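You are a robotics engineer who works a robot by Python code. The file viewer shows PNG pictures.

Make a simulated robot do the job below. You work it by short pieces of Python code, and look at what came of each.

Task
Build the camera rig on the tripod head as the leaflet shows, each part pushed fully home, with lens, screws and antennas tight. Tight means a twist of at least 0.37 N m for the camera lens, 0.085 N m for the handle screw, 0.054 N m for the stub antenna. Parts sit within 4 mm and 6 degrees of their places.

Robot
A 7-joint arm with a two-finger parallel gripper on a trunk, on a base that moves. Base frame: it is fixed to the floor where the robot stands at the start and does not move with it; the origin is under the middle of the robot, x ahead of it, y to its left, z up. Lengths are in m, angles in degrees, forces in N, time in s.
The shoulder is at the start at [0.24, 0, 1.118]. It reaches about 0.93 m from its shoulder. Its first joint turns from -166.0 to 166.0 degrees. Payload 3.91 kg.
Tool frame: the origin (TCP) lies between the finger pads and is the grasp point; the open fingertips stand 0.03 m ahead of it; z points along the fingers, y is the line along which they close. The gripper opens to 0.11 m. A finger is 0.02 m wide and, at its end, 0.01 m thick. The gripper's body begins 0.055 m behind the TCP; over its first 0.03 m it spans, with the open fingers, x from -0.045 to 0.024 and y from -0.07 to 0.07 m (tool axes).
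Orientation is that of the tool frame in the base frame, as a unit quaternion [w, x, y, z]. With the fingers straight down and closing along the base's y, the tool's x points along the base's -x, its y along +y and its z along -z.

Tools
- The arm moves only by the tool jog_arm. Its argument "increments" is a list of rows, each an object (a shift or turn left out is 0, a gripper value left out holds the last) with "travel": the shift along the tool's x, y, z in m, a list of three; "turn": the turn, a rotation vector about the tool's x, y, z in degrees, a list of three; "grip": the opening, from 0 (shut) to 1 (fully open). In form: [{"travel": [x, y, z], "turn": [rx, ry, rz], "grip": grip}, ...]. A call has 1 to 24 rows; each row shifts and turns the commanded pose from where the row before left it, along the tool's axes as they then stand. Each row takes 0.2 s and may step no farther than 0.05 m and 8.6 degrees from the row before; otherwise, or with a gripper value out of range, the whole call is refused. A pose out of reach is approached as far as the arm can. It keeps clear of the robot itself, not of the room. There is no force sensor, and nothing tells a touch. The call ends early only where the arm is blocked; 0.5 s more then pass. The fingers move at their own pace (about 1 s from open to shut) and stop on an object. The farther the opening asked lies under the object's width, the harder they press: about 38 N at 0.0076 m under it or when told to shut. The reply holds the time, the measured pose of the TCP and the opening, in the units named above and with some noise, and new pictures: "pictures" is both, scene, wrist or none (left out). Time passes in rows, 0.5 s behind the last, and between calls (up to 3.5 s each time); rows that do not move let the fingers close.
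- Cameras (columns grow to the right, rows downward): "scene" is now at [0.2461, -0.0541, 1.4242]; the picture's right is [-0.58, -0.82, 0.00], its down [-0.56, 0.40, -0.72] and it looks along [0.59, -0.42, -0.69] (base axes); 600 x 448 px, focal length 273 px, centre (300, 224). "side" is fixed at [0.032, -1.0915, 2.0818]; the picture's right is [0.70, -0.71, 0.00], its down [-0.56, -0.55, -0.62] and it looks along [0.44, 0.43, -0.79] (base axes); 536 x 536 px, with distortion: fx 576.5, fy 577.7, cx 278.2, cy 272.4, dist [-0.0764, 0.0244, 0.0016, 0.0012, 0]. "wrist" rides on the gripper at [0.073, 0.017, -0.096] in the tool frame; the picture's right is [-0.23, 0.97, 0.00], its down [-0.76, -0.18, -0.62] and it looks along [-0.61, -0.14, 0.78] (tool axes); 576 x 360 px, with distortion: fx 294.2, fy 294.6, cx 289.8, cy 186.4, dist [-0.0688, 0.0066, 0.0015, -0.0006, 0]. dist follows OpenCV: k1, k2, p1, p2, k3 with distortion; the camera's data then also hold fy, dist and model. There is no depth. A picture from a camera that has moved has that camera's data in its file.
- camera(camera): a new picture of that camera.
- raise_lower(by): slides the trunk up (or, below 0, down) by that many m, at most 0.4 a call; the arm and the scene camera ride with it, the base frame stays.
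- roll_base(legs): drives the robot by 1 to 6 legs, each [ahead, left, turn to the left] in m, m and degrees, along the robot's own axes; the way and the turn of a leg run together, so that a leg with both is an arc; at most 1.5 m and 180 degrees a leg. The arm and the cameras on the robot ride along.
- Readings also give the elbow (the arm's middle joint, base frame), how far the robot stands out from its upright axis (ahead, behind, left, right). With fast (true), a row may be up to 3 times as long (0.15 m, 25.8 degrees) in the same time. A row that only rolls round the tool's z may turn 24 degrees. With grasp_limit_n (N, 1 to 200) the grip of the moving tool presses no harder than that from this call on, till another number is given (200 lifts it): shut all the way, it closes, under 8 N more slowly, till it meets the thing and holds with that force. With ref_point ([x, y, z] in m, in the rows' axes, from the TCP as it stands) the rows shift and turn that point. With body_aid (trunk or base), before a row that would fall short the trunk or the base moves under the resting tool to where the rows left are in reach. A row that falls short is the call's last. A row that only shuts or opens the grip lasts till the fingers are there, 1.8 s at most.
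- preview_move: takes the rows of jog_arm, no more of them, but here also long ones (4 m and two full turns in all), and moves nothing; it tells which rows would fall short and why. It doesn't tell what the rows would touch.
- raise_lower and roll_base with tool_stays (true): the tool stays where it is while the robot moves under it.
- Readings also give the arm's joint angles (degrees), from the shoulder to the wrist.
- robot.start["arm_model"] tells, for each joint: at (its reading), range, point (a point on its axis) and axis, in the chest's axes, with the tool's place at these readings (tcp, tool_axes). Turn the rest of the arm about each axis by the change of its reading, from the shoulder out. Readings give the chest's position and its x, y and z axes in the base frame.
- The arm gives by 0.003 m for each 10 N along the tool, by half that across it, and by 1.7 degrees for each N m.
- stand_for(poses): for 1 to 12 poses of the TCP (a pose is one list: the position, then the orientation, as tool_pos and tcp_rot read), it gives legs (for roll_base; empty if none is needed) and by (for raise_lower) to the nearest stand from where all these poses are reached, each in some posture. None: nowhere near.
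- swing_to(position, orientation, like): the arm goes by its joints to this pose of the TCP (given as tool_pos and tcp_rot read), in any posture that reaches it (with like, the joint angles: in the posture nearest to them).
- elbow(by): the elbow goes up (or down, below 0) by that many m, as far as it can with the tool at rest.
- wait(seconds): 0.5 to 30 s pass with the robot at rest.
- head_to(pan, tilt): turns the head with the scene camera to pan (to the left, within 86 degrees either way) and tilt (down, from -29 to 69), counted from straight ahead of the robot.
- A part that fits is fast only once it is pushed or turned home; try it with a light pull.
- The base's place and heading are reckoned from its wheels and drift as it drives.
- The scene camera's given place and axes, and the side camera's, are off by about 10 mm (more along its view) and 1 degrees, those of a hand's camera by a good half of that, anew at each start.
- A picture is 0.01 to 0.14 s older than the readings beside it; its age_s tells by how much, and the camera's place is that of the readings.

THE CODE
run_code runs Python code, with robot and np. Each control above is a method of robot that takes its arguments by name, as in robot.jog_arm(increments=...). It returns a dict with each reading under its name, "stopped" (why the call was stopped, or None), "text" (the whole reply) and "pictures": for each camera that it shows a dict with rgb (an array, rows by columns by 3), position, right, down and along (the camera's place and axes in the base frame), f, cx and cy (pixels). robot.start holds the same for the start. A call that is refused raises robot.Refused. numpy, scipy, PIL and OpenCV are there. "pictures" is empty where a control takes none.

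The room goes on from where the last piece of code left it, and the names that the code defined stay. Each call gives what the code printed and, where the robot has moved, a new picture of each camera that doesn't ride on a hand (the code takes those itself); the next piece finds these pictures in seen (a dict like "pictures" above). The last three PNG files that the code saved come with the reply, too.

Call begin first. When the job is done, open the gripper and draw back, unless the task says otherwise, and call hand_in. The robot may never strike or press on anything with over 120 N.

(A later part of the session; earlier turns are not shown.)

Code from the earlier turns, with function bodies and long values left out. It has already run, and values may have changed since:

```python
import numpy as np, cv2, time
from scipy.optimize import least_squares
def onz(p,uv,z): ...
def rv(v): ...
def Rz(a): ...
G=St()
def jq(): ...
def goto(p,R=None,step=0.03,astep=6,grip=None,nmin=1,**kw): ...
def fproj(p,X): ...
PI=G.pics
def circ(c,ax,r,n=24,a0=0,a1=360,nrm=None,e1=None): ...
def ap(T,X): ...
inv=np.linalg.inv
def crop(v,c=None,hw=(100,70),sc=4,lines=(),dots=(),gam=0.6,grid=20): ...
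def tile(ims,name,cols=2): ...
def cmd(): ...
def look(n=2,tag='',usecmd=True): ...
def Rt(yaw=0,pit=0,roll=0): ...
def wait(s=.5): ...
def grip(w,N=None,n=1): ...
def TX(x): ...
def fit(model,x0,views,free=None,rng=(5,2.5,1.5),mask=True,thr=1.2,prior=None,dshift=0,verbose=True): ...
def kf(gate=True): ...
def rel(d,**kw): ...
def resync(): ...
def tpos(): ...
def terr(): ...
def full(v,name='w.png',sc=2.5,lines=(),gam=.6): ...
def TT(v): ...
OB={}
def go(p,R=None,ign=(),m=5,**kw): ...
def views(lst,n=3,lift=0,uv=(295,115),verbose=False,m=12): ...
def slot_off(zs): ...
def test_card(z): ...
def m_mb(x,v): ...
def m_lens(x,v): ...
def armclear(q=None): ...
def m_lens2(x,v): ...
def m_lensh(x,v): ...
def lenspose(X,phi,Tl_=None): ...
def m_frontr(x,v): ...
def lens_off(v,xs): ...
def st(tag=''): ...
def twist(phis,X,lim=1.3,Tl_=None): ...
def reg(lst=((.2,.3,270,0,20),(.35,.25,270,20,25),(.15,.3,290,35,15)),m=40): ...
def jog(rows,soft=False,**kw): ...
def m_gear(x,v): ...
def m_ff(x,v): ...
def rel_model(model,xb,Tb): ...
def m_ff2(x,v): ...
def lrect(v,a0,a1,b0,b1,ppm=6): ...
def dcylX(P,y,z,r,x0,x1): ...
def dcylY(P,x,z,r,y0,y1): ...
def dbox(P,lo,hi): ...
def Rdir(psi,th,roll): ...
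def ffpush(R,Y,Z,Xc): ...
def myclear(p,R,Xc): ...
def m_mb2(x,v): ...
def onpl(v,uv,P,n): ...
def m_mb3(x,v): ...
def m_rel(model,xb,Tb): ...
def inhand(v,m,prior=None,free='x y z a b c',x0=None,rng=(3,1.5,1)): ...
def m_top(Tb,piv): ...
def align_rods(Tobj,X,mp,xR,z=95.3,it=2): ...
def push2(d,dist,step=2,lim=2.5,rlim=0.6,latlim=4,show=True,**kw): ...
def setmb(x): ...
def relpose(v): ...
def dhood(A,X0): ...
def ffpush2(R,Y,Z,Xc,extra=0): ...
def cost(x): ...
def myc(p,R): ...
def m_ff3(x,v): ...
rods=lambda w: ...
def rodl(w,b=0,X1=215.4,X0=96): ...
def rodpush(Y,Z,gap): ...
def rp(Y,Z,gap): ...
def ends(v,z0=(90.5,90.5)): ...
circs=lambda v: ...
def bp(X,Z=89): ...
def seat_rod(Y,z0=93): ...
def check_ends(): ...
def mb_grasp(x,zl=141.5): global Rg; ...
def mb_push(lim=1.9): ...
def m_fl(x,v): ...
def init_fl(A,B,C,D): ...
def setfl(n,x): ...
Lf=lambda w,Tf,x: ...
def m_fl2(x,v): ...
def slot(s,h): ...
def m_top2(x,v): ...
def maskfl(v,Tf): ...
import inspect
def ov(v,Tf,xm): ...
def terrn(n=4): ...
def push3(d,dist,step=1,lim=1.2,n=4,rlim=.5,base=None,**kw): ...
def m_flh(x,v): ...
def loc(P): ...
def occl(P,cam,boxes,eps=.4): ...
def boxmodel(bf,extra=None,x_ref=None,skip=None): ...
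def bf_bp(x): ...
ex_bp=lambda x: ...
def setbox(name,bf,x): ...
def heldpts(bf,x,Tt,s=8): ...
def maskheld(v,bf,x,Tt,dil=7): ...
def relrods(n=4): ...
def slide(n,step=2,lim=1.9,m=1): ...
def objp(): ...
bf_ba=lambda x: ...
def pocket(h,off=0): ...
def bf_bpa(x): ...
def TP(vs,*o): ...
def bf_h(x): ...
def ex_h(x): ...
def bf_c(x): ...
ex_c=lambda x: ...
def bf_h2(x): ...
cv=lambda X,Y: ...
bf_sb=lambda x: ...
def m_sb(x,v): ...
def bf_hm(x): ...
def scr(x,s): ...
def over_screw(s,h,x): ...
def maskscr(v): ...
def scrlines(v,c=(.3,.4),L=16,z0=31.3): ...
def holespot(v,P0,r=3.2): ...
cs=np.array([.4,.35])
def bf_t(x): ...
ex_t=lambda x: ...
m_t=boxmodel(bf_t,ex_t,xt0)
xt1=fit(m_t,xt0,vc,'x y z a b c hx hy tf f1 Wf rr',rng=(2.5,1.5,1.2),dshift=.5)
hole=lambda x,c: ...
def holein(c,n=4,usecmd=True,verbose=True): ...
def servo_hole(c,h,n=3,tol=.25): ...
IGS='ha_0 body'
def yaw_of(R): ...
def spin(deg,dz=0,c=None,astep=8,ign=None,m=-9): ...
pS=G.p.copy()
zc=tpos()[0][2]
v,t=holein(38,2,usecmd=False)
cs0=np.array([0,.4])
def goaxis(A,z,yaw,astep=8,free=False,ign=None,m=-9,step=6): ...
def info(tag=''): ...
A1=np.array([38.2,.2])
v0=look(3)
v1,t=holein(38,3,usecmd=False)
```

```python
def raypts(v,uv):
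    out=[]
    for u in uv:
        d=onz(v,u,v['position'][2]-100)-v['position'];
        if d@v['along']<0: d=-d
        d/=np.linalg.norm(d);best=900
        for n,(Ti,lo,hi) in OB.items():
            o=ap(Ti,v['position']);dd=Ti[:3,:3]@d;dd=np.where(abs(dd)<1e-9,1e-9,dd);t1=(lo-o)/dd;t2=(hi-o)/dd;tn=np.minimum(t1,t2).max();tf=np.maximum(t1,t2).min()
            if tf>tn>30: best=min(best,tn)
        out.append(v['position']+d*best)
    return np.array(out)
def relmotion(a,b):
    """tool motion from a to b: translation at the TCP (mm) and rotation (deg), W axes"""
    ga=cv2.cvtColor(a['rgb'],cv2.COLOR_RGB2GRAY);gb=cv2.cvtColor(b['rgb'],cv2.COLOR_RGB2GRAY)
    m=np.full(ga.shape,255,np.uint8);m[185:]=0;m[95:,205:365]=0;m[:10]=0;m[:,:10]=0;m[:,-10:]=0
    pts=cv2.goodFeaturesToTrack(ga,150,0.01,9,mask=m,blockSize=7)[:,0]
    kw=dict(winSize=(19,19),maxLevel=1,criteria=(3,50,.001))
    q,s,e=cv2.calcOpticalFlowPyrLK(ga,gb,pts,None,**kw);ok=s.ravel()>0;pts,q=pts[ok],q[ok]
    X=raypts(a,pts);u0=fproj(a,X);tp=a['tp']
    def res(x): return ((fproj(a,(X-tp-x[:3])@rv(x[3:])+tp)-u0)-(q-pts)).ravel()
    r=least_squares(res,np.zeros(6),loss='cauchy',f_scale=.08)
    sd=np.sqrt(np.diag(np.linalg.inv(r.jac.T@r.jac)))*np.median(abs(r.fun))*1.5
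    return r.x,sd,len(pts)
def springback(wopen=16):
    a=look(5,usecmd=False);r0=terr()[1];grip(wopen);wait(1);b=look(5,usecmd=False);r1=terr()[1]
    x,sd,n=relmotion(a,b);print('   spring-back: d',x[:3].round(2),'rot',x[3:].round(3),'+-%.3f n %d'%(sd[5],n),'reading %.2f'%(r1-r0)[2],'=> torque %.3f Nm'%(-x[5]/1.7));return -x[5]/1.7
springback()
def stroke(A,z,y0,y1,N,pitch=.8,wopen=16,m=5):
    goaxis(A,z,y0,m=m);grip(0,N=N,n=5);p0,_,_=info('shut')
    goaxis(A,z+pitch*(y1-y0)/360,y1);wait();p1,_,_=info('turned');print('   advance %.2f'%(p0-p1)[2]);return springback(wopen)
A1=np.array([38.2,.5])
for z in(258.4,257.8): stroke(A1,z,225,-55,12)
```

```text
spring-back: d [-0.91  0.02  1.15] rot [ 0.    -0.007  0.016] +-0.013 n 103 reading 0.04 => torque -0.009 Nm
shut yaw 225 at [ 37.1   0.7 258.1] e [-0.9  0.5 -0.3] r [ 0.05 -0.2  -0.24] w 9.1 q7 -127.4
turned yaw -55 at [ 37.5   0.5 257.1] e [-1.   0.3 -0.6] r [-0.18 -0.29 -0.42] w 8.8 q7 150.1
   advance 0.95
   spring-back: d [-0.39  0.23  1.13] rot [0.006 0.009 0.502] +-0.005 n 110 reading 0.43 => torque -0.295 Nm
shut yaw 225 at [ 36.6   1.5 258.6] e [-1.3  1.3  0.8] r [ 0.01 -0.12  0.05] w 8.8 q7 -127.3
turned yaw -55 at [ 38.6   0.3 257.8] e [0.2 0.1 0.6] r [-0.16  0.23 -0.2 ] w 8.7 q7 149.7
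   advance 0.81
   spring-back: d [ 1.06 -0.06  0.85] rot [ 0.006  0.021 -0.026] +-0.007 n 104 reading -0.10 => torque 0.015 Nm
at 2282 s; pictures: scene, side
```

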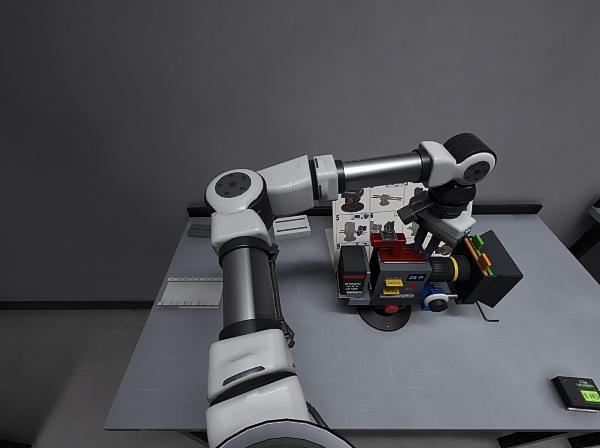

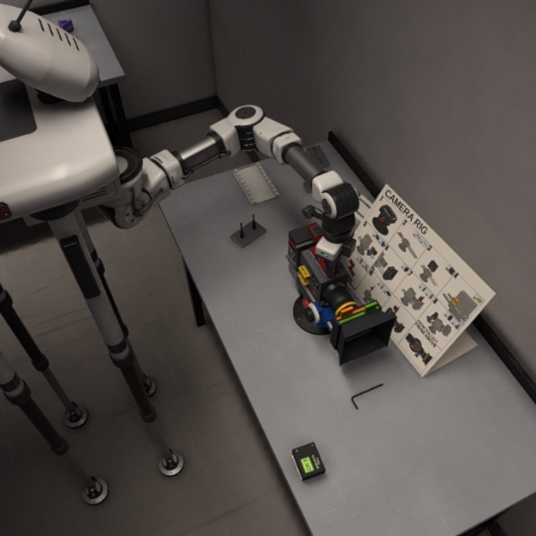

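```python
def settle(nmax=5):
    q0=jq()
    for i in range(nmax):
        jog([{}]*3);q=jq()
        if abs(q-q0).max()<.15: break
        q0=q
    wait(.5)
def springback(wopen=16):
    settle();a=look(5,usecmd=False);r0=terr()[1];q0=jq();grip(wopen);wait(1);b=look(5,usecmd=False);r1=terr()[1]
    x,sd,n=relmotion(a,b);print('   spring-back: d',x[:3].round(2),'rot',x[3:].round(3),'+-%.3f'%(sd[5]),'dq',(jq()-q0).round(1),'=> torque %.3f Nm'%(-x[5]/1.7));G.vopen=b;return -x[5]/1.7
def stroke(A,z,y0,y1,N,pitch=.8,wopen=16,m=5):
    goaxis(A,z,y0,m=m);grip(0,N=N,n=5);p0,_,_=info('shut');a,t0=holein(38,2,usecmd=False,verbose=False)
    goaxis(A,z+pitch*(y1-y0)/360,y1);wait();p1,_,_=info('turned');a,t1=holein(38,2,usecmd=False,verbose=False);print('   advance %.2f seen %.2f h %.2f'%((p0-p1)[2],(t0-t1)[2],t1[2]));return springback(wopen)
ims=[]
for z in(257.2,256.6,256.1,255.9):
    stroke(A1,z,225,-55,12);ims.append(crop(G.vopen,(283,140),(22,28),10))
tile(ims,'a.png',4);print(G.last['trunk travel left (down, up)'])
```

```text
shut yaw 225 at [ 37.6   0.7 258.7] e [-0.3  0.5  1.5] r [-0.02 -0.02 -0.02] w 9.1 q7 -127.4
turned yaw -55 at [ 38.2  -0.2 258.1] e [-0.2 -0.4  1.5] r [ 0.04  0.24 -0.11] w 9.1 q7 149.5
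   advance 0.56 seen 0.11 h 34.50
   spring-back: d [ 0.73 -0.04  1.11] rot [-0.011 -0.508  0.005] +-0.017 dq [-0.1 -0.1 -0.2  0.1  0.  -0.3  0.1] => torque -0.003 Nm
shut yaw 225 at [ 37.1   1.4 258.8] e [-0.8  1.1  2.2] r [ 0.14 -0.13  0.11] w 9.1 q7 -128.7
turned yaw -55 at [ 37.5   0.1 257.9] e [-0.9 -0.1  1.9] r [-0.09  0.02 -0.27] w 7.9 q7 149.9
   advance 0.92 seen 0.40 h 34.72
   spring-back: d [ 0.01  0.96 -0.22] rot [0.026 0.002 0.476] +-0.023 dq [ 0.   0.   0.  -0.1  0.1  0.  -0.4] => torque -0.280 Nm
shut yaw 225 at [ 37.1   1.1 257.8] e [-0.8  0.9  1.7] r [0.23 0.29 0.04] w 8.6 q7 -127.8
turned yaw -55 at [ 38.5   0.2 258.1] e [0.1 0.1 2.6] r [-0.31 -0.07  0.06] w 8.5 q7 149.7
   advance -0.36 seen 0.19 h 34.50
   spring-back: d [ 0.03 -0.06  1.08] rot [0.256 0.031 0.021] +-0.003 dq [ 0.   0.1 -0.1  0.1  0.1  0.  -0.1] => torque -0.013 Nm
shut yaw 225 at [ 37.3   0.9 258.9] e [-0.6  0.7  3. ] r [ 0.15 -0.31 -0.02] w 8.6 q7 -127.3
turned yaw -55 at [ 38.1   0.2 258.8] e [-0.3  0.   3.6] r [-0.18  0.08 -0.13] w 8.3 q7 149.8
   advance 0.04 seen 0.13 h 35.03
   spring-back: d [ 0.01  0.01 -0.14] rot [ 0.001  0.002 -0.009] +-0.014 dq [0. 0. 0. 0. 0. 0. 0.] => torque 0.006 Nm
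[-0.657, 0.025]
at 2374 s; pictures: scene, side, a.png
```

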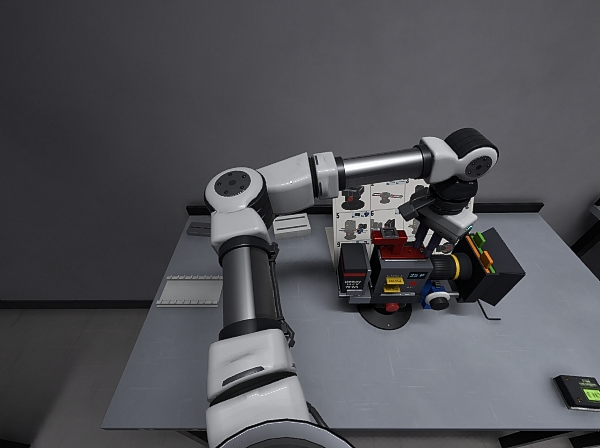

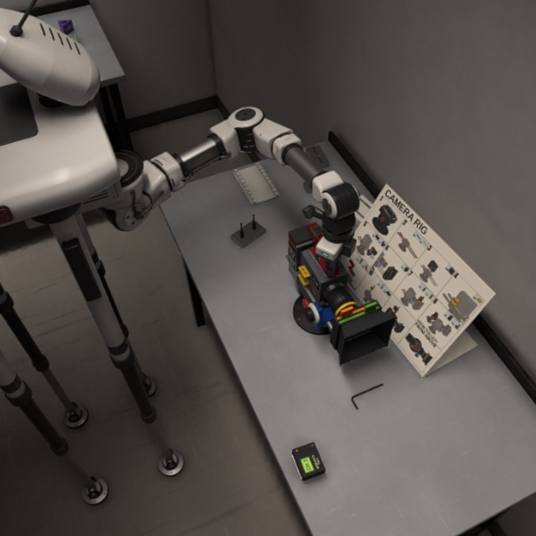

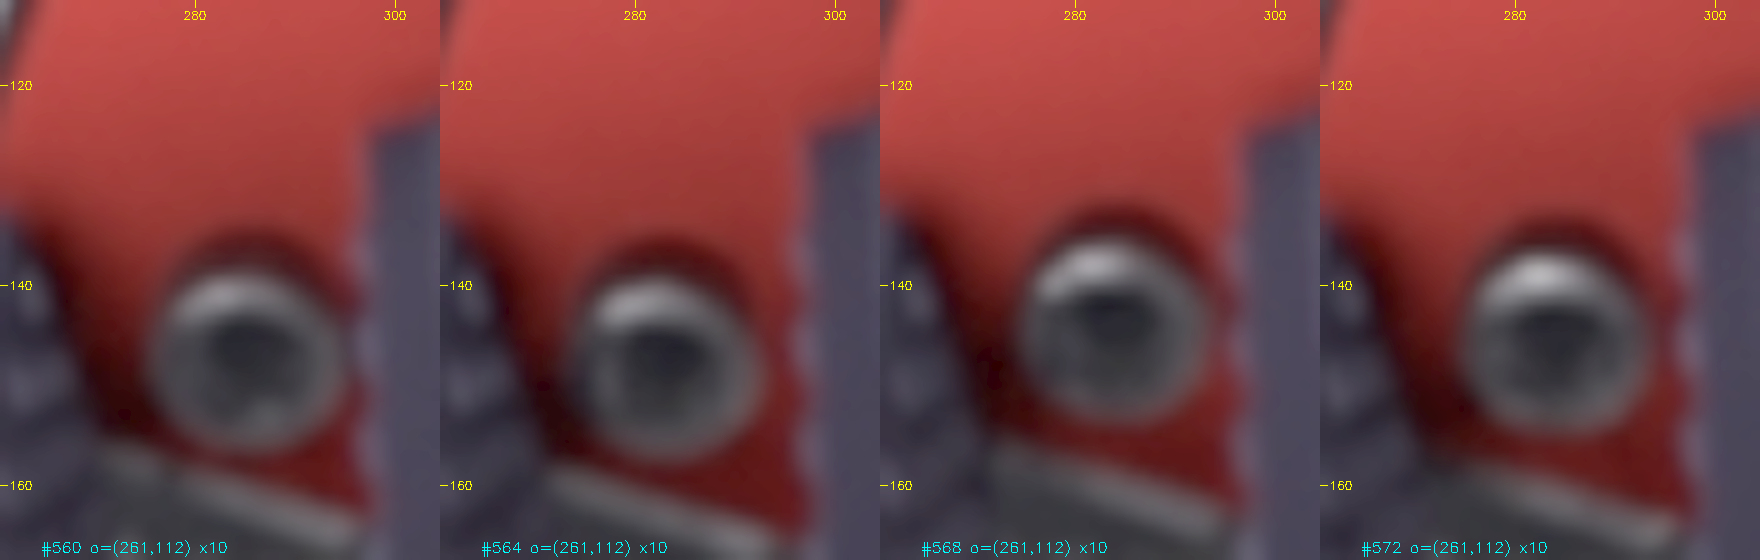

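```python
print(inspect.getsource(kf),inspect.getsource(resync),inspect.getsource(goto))
wait(1);resync();G.p,G.R=cmd();print(G.p)
grip(40);go([A1[0],A1[1],275],Rt(-55),ign=IGS,m=2);go([A1[0]+5,A1[1],300],Rt(10))
vq=views([(10,35,165,[38,0,226]),(60,35,165,[38,0,226]),(130,35,165,[38,0,226])],verbose=True,m=8)
def headlines(v,A,zb,hh=6,r=4.5):
    E=[circ([A[0],A[1],zb],[0,0,1],r),circ([A[0],A[1],zb+hh],[0,0,1],r)];return [fproj(v,e['line']) for e in E]
ims=[]
for v in vq:
    x=fit(m_t,dict(xt1,holes=(12,)),[v],'x y z',rng=(2,1.5,1.2),verbose=False,prior={'z':(xt1['z'],.4)}) if False else None
    vv=dict(v);vv.pop('_ok',None);x=fit(m_t,xt1,[vv],'x y z',rng=(2,1.5,1.2),verbose=False,prior={'z':(xt1['z'],.4)})
    A=ap(TX(x),[37.9,.15,x['tf']]);ims+=[crop(v,A+[0,0,3],(25,25),12),crop(v,A+[0,0,3],(25,25),12,headlines(v,A,A[2]))]
tile(ims[::2]+ims[1::2],'a.png',3)
```

```text
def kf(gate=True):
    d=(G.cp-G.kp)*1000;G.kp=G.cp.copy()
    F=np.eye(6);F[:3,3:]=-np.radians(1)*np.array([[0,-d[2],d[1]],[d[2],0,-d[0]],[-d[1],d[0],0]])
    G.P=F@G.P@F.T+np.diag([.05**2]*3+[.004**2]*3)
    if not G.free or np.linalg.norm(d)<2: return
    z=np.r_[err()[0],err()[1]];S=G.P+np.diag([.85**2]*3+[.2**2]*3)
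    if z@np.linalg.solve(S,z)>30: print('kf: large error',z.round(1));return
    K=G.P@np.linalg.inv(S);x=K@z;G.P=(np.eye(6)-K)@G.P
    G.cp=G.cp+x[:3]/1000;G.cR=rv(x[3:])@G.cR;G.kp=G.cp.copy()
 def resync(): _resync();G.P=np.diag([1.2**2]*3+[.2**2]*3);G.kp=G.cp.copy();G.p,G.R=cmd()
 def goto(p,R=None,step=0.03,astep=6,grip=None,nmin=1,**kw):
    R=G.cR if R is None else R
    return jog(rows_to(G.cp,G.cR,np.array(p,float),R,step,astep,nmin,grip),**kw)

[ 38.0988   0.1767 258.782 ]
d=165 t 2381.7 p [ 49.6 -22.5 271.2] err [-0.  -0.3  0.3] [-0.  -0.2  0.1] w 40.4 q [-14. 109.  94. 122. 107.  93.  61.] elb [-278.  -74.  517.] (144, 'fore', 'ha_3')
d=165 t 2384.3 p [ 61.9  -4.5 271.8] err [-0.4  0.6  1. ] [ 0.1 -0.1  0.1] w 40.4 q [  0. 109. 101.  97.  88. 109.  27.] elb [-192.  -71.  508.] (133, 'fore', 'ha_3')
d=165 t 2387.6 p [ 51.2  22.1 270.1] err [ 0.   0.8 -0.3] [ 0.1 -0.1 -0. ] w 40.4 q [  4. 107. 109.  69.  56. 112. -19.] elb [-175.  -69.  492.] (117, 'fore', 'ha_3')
at 2388 s; pictures: scene, side, a.png
```

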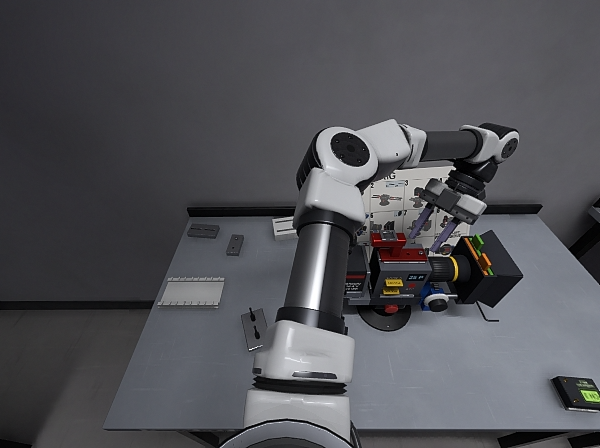

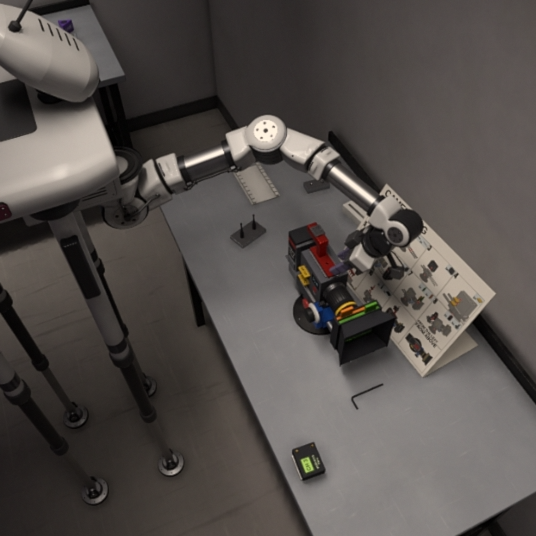

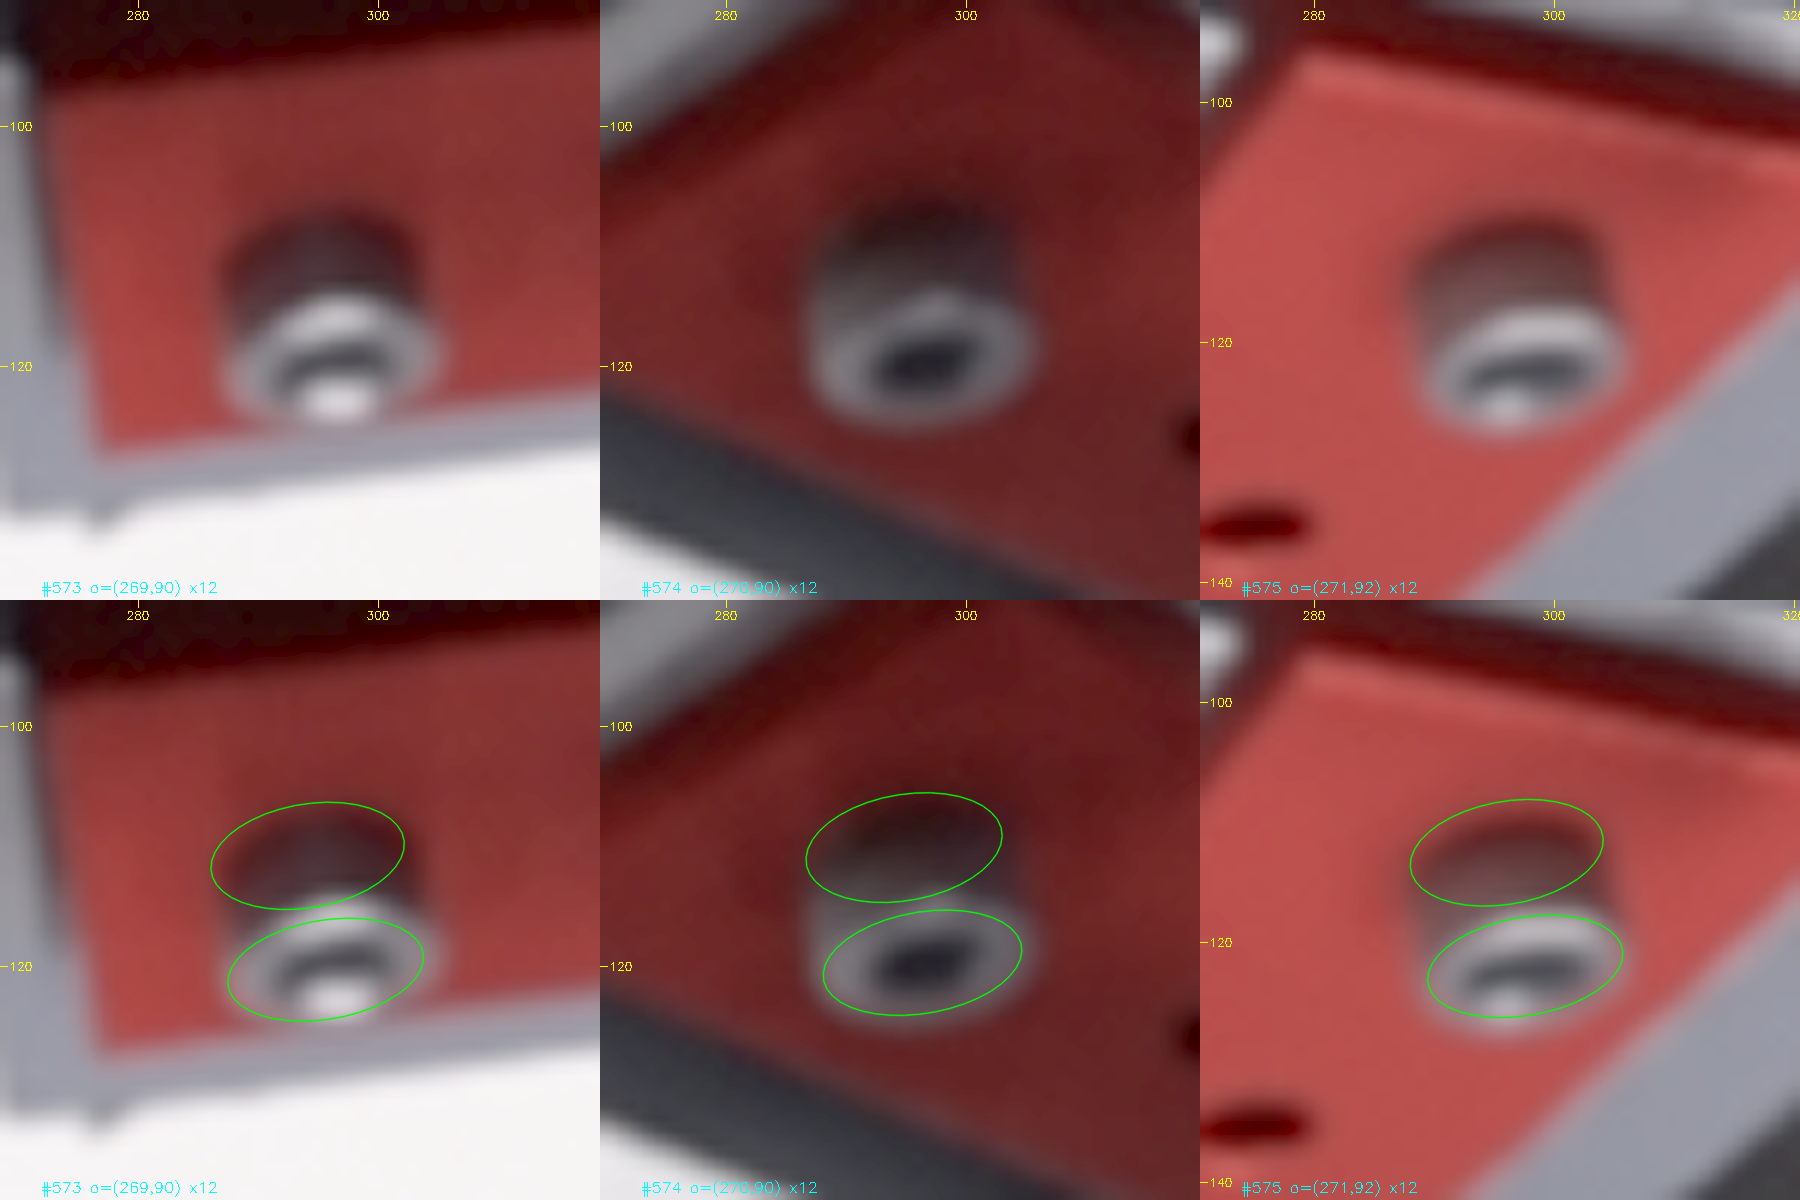

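```python
grip(16);go([A1[0],A1[1],290],Rt(130));G.yaw=130
def axisin(c,n=3):
    v=look(n,usecmd=False);maskscr(v);x=fit(m_t,xt1,[v],'x y z',rng=(2,1.5,1.2),verbose=False,prior={'z':(xt1['z'],.5)})
    return v,ap(inv(TT(v)),ap(TX(x),[c-.05,.15,x['tf']]))
def center(c,h,n=3,tol=.4):
    for k in range(n):
        wait();v,t=axisin(c);d=v['tR']@np.r_[t[:2]-cs0,t[2]-h];print('   axis in tool',t.round(2))
        if np.linalg.norm(d[:2])<tol and abs(d[2])<.6 or k==n-1: break
        go(G.p+d*.85,step=4,m=-9,ign=IGS,free=False)
    G.A=(G.p+G.R@np.r_[cs0,0])[:2]+d[:2]*.5;return t
goaxis(A1,262,130,free=True,m=1);center(38,32.2,4)
def twist(c,deg,N,dz=0):
    grip(0,N=N,n=5);info('shut');v,t0=axisin(c,2)
    goaxis(G.A,G.p[2]+dz,G.yaw-deg);wait();info('turned');v,t1=axisin(c,2);print('   seen advance %.2f h %.2f'%((t0-t1)[2],t1[2]))
    return springback()
twist(38,120,20)
```

```text
axis in tool [ 0.32  2.09 39.18]
   axis in tool [-0.68 -0.18 36.58]
   axis in tool [ 1.78 -0.15 31.  ]
   axis in tool [ 0.76  0.18 32.19]
shut yaw 130 at [ 38.6   0.7 256.2] e [-0.6 -0.5  2.8] r [0.1  0.02 0.11] w 8.7 q7 -33.7
turned yaw 10 at [ 39.1   0.3 255.4] e [-1.  -1.   2.1] r [-0.35  0.27 -0.  ] w 8.9 q7 85.4
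   seen advance -0.42 h 32.14
   spring-back: d [ 1.75  0.54 -0.04] rot [-0.033 -0.336  0.012] +-0.016 dq [ 0.  -0.1  0.  -0.1  0.  -0.3  0. ] => torque -0.007 Nm
at 2407 s; pictures: scene, side
```

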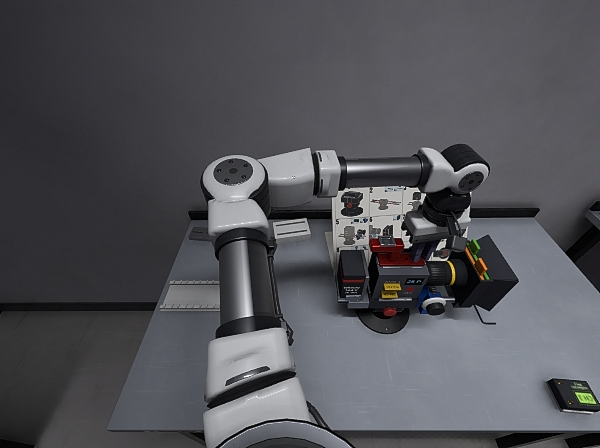

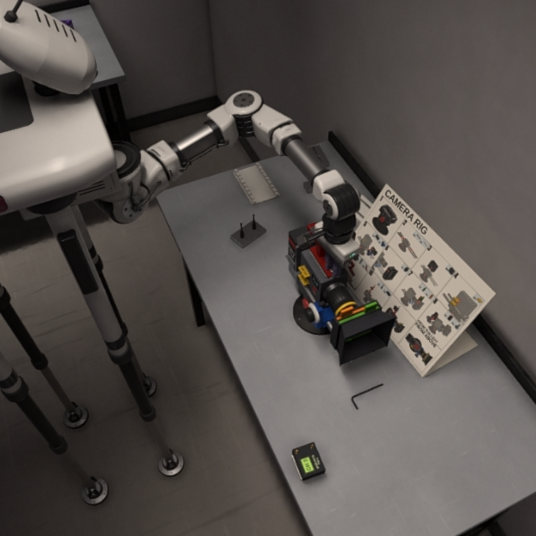

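```python
for i in range(5):
    rel([0,0,1],free=False,ign=IGS,m=-9);wait();info();v,t=axisin(38);print('   ',G.p.round(1),t.round(2),G.last['trunk travel left (down, up)'])
```

```text
yaw 10 at [ 40.7   2.  255.7] e [0.6 0.7 1.3] r [-0.31 -0.19  0.04] w 15.9 q7 85.5
    [ 40.1   1.3 254.4] [ 0.82  2.51 32.14] [-0.682, 0.0]
 yaw 10 at [ 40.6   2.4 256. ] e [0.6 1.1 0.6] r [-0.33 -0.29 -0.06] w 15.7 q7 85.5
    [ 40.1   1.3 255.4] [ 0.74  2.47 32.25] [-0.682, 0.0]
 yaw 10 at [ 40.7   2.4 256. ] e [ 0.6  1.1 -0.4] r [-0.33 -0.3  -0.07] w 15.7 q7 85.5
    [ 40.1   1.3 256.4] [ 0.74  2.48 32.25] [-0.682, 0.0]
 yaw 10 at [ 40.    2.7 256.7] e [-0.   1.3 -0.7] r [-0.27 -0.29 -0.07] w 15.7 q7 85.5
    [ 40.1   1.3 257.4] [ 0.65  2.48 33.74] [-0.682, 0.0]
 yaw 10 at [ 39.4   2.1 257.4] e [-0.7  0.7 -1. ] r [-0.4  -0.25 -0.01] w 15.7 q7 85.5
    [ 40.1   1.3 258.4] [ 0.74  2.44 34.61] [-0.682, 0.0]
at 2411 s; pictures: scene, side
```

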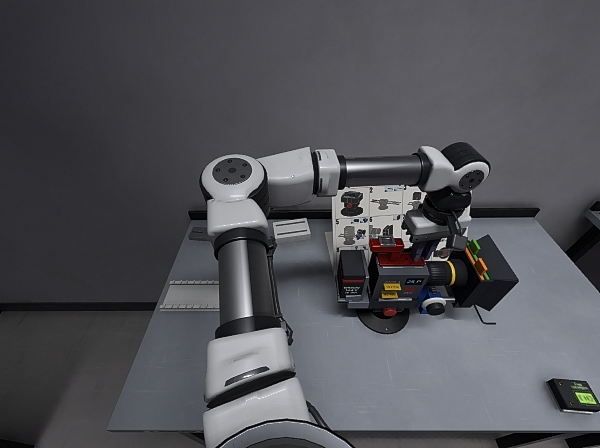

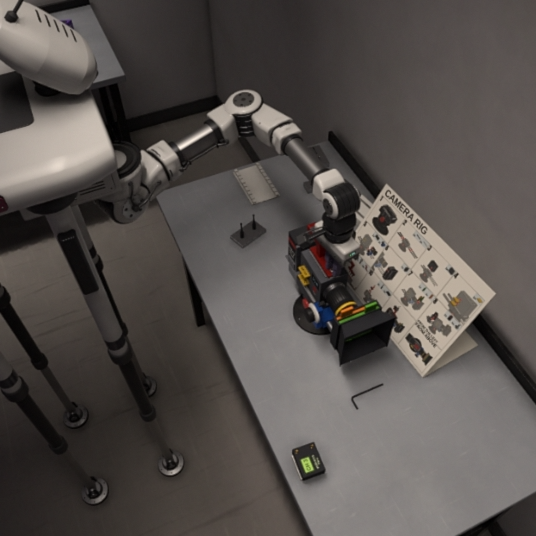

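```python
def center(c,h=33.1,n=3,tol=.45,verbose=True):
    for k in range(n):
        wait();v,t=axisin(c,2);d=v['tR']@np.r_[t[:2]-cs0,t[2]-h]
        if verbose: print('   axis in tool',t.round(2),'reading',v['tp'].round(1))
        if np.linalg.norm(d[:2])<tol and abs(d[2])<.6 or k==n-1: break
        go(G.p+d*.8,step=4,m=-9,ign=IGS,free=False)
    G.A=(G.p+G.R@np.r_[cs0,0])[:2]+d[:2]*.5;return t
center(38,34)
goaxis(G.A,G.p[2],130,m=1);center(38)
twist(38,120,20)
```

```text
axis in tool [ 0.72  2.45 34.57] reading [ 39.4   2.1 257.4]
   axis in tool [-0.16  1.39 34.76] reading [ 39.1   0.9 257.6]
   axis in tool [-0.03  0.39 33.73] reading [ 38.6   0.9 257.5]
   axis in tool [-1.62  1.53 37.36] reading [ 35.8   2.1 256.6]
   axis in tool [ 0.7   0.78 32.42] reading [ 36.9   0.1 255.9]
   axis in tool [-0.36  0.49 34.43] reading [ 37.6   0.2 256.3]
shut yaw 130 at [ 36.6   0.1 255.5] e [-0.7  0.9  1.1] r [-0.2   0.07  0.06] w 8.8 q7 -33.4
turned yaw 10 at [ 38.1  -0.2 255.9] e [0.3 0.9 1.4] r [ 0.11 -0.07 -0.21] w 8.9 q7 85.2
   seen advance -0.39 h 32.07
   spring-back: d [-0.18 -0.09 -0.11] rot [ 0.012  0.044 -0.107] +-0.003 dq [0.  0.  0.  0.  0.1 0.  0. ] => torque 0.063 Nm
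at 2430 s; pictures: scene, side
```

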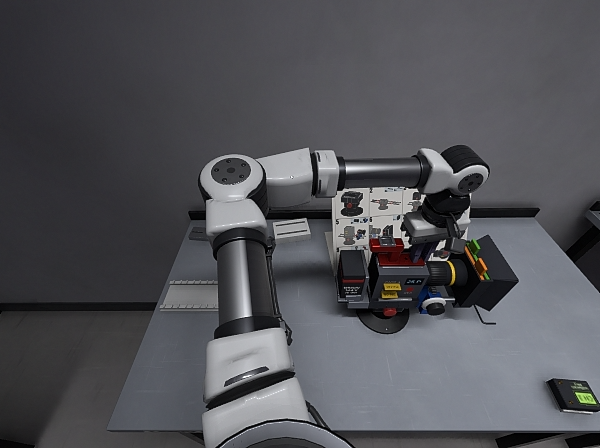

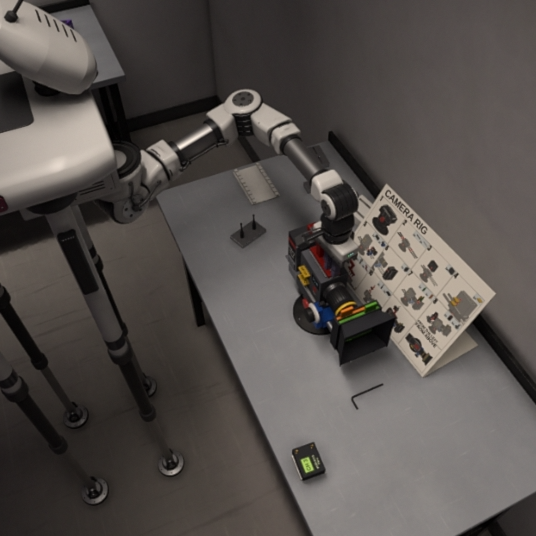

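```python
def zset(z,n=3):
    for k in range(n):
        wait();e=z-tpos()[0][2]
        if abs(e)<.5: break
        rel([0,0,e*.9],free=False,ign=IGS,m=-9)
rel([0,0,2.5],free=False,ign=IGS,m=-9);center(38,33.8,2)
goaxis(G.A,G.p[2],70,m=1);zset(257.2);v,t=axisin(38);print(t.round(2));info()
twist(38,60,30)
```

```text
axis in tool [ 0.19 -0.36 33.57] reading [ 37.1   0.7 256.5]
   axis in tool [-0.96  0.45 33.44] reading [ 38.5  -0.  256.3]
[ 0.21  0.22 33.28]
 yaw 70 at [ 38.5   0.5 257.2] e [0.4 0.9 0.1] r [-0.13  0.02  0.14] w 15.7 q7 25.7
shut yaw 70 at [ 38.6   0.6 257.3] e [0.5 1.  0.1] r [-0.18  0.01  0.1 ] w 8.6 q7 25.8
turned yaw 10 at [ 37.6   1.2 257.6] e [-0.8  1.8  0.5] r [ 0.07  0.02 -0.21] w 8.5 q7 85.3
   seen advance -0.86 h 34.21
   spring-back: d [ 0.07  0.24 -0.99] rot [-0.49  -0.016  0.003] +-0.008 dq [ 0.  -0.2  0.  -0.4 -0.3  0.1  0.3] => torque -0.002 Nm
at 2441 s; pictures: scene, side
```

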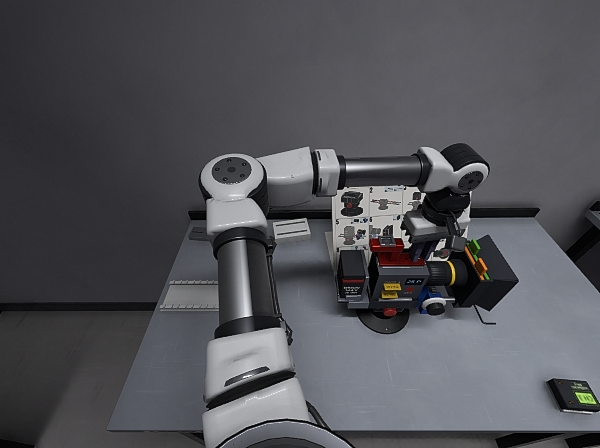

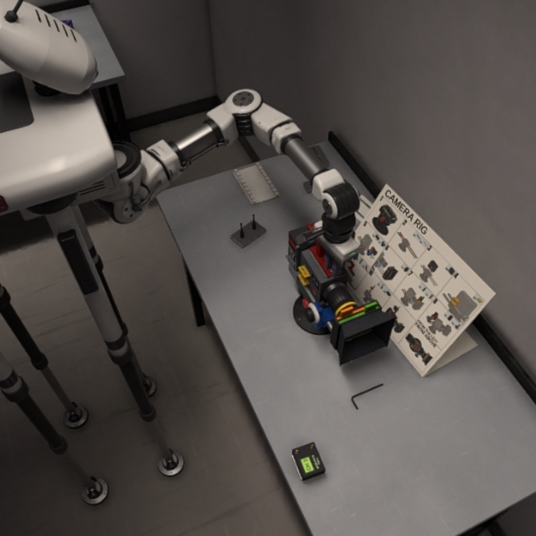

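```python
center(38,33.6,3)
def sweep(y0,y1,n,tag):
    out=[]
    for y in np.linspace(y0,y1,n+1)[1:]:
        goaxis(G.A,G.p[2],y);e,r=terr();out.append(np.r_[e,r[2],G.last['gripper_width']*1e3,(G.p+e)[2]])
    out=np.array(out);print(tag,'rz',out[:,3].round(2),'mean %.2f'%out[:,3].mean(),'z',out[:,5].round(1),'exy',out[:,:2].mean(0).round(1),'w',out[:,4].round(1)[[0,-1]]);return out
a=sweep(G.yaw,220,7,'open')
zset(257.0);grip(0,N=30,n=5)
b=sweep(220,-50,9,'shut')
springback()
```

```text
axis in tool [ 0.41  0.45 33.44] reading [ 38.2   1.8 256.5]
open rz [0.02 0.11 0.   0.16 0.01 0.17 0.15] mean 0.09 z [257.  257.1 256.9 256.2 255.2 256.7 256.9] exy [-0.9  1.6] w [15.8 15.8]
shut rz [ 0.22  0.02 -0.08 -0.32  0.24 -0.2   0.22 -0.18  0.09] mean 0.00 z [257.7 257.9 257.7 257.6 258.4 258.9 258.7 258.6 258.4] exy [-0.6  1.2] w [8.3 8.3]
   spring-back: d [ 1.01 -0.76 -0.04] rot [-0.494  0.    -0.012] +-0.004 dq [ 0.2 -0.1  0.  -0.3 -0.4  0.1  0.1] => torque 0.007 Nm
at 2469 s; pictures: scene, side
```

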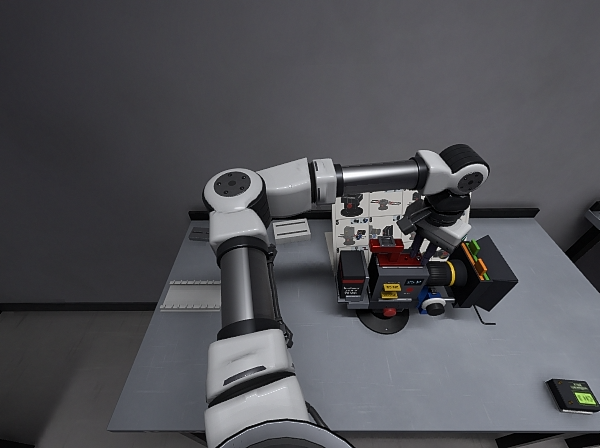

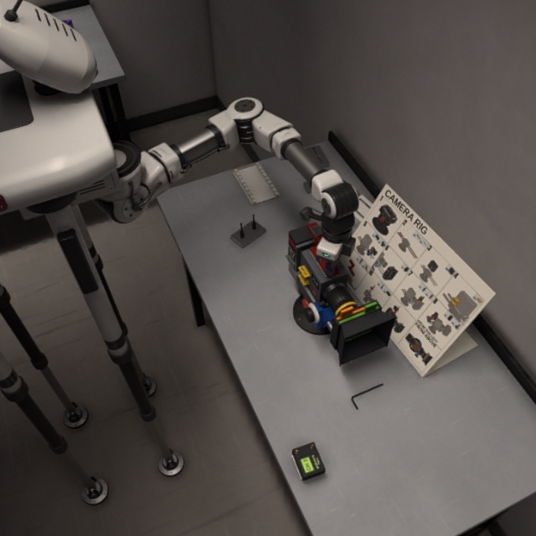

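```python
import inspect
print(OB.keys())
v=look(3,usecmd=False); full(v) if 0 else None
print(len(PI))
```

```text
dict_keys(['table', 'wall', 'lip', 'head', 'neck', 'foot', 'body', 'ring', 'rodRf', 'rodLf', 'rodRn', 'rodLn', 'leaflet', 'rack', 'ants', 'rx', 'key', 'cardholder', 'cardB', 'cardA', 'table2', 'leaf2', 'lens', 'lensf', 'ffb', 'fft', 'ffk', 'mbs', 'mbh', 'fholder', 'fot', 'fgt', 'ba_0', 'bp_0', 'bp_1', 'bp_2', 'bp_3', 'bp_4', 'bp_5', 'sb_0', 'ha_0', 'ha_1', 'ha_2', 'ha_3'])
610
at 2469 s; pictures: none, as the robot has not moved
```

```python
from PIL import Image
Image.fromarray(v['rgb']).resize((1728,1080),Image.BICUBIC).save('w.png')
```

```text
at 2469 s; pictures: w.png
```

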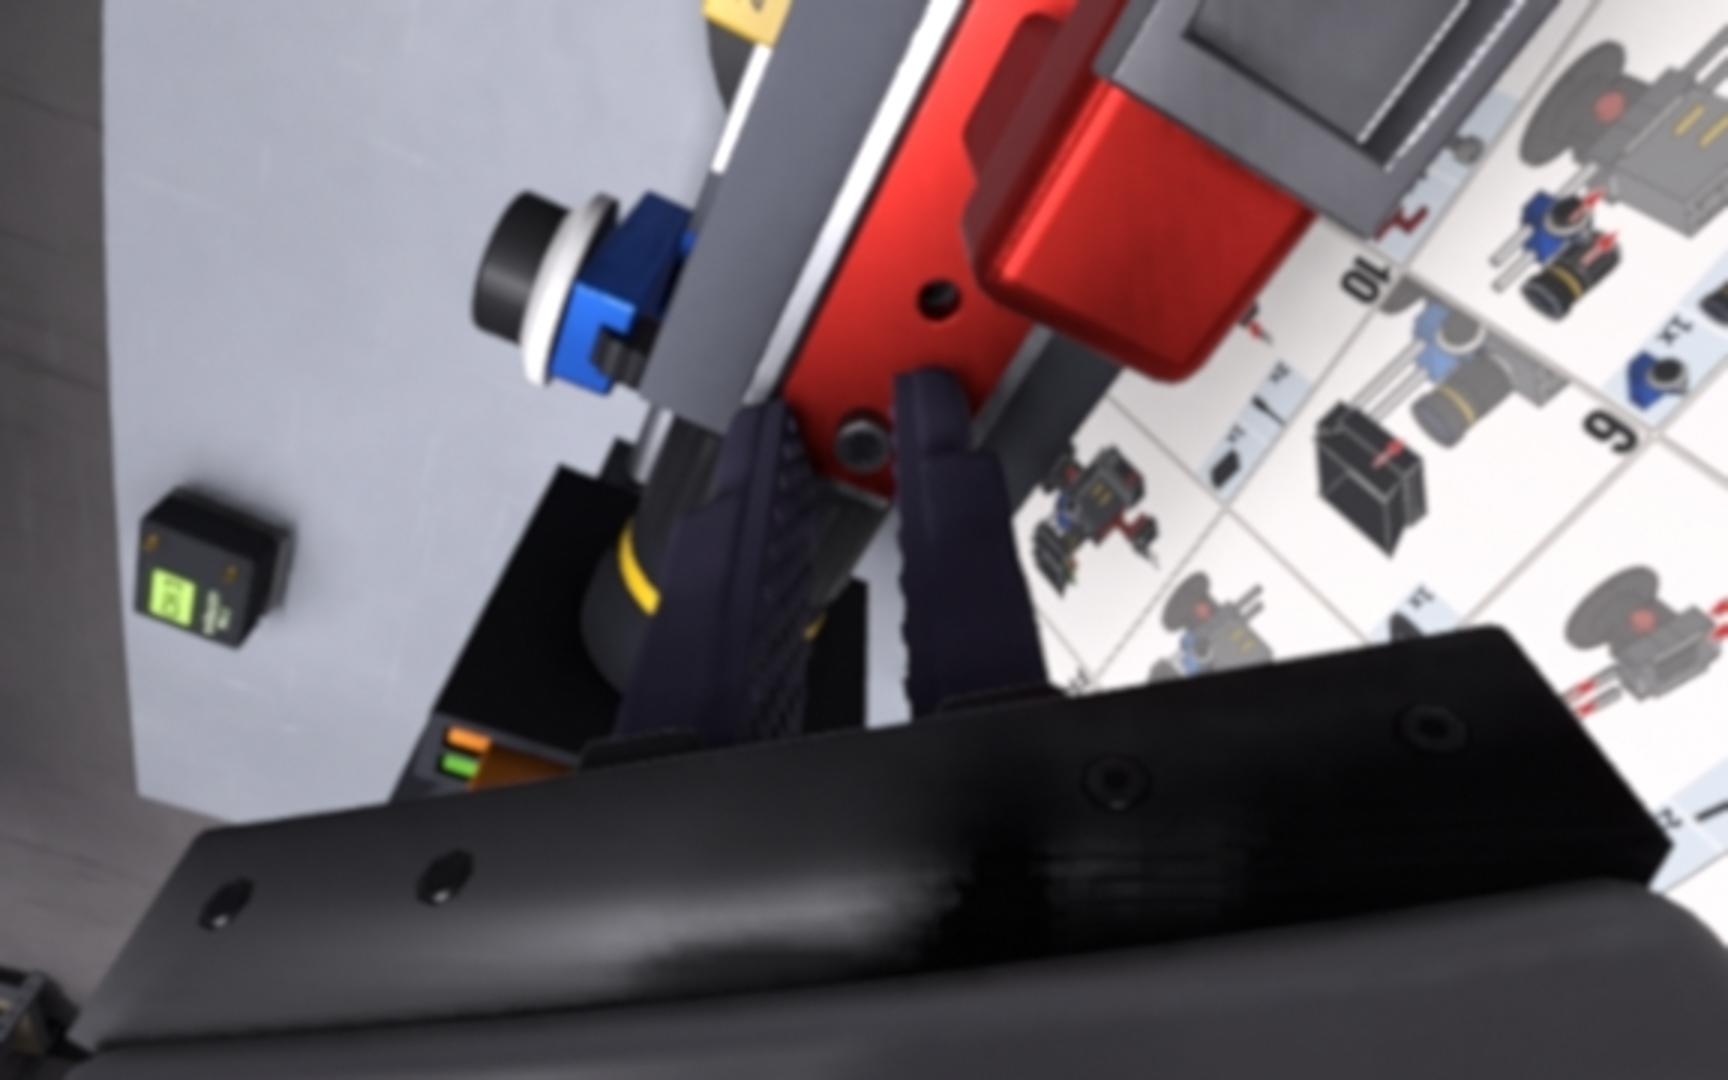

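```python
print(OB['key'])
ims=[cv2.resize(PI[i]['rgb'],None,fx=1.6,fy=1.6,interpolation=cv2.INTER_CUBIC) for i in (11,12,13,14)]
tile(ims,'a.png',2)
```

```text
(array([[   1.,    0.,    0., -280.],
       [   0.,    1.,    0.,   -5.],
       [   0.,    0.,    1.,    0.],
       [   0.,    0.,    0.,    1.]]), array([-18. , -47.5,  -4.5]), array([18. , 47.5,  1.5]))
at 2469 s; pictures: a.png
```

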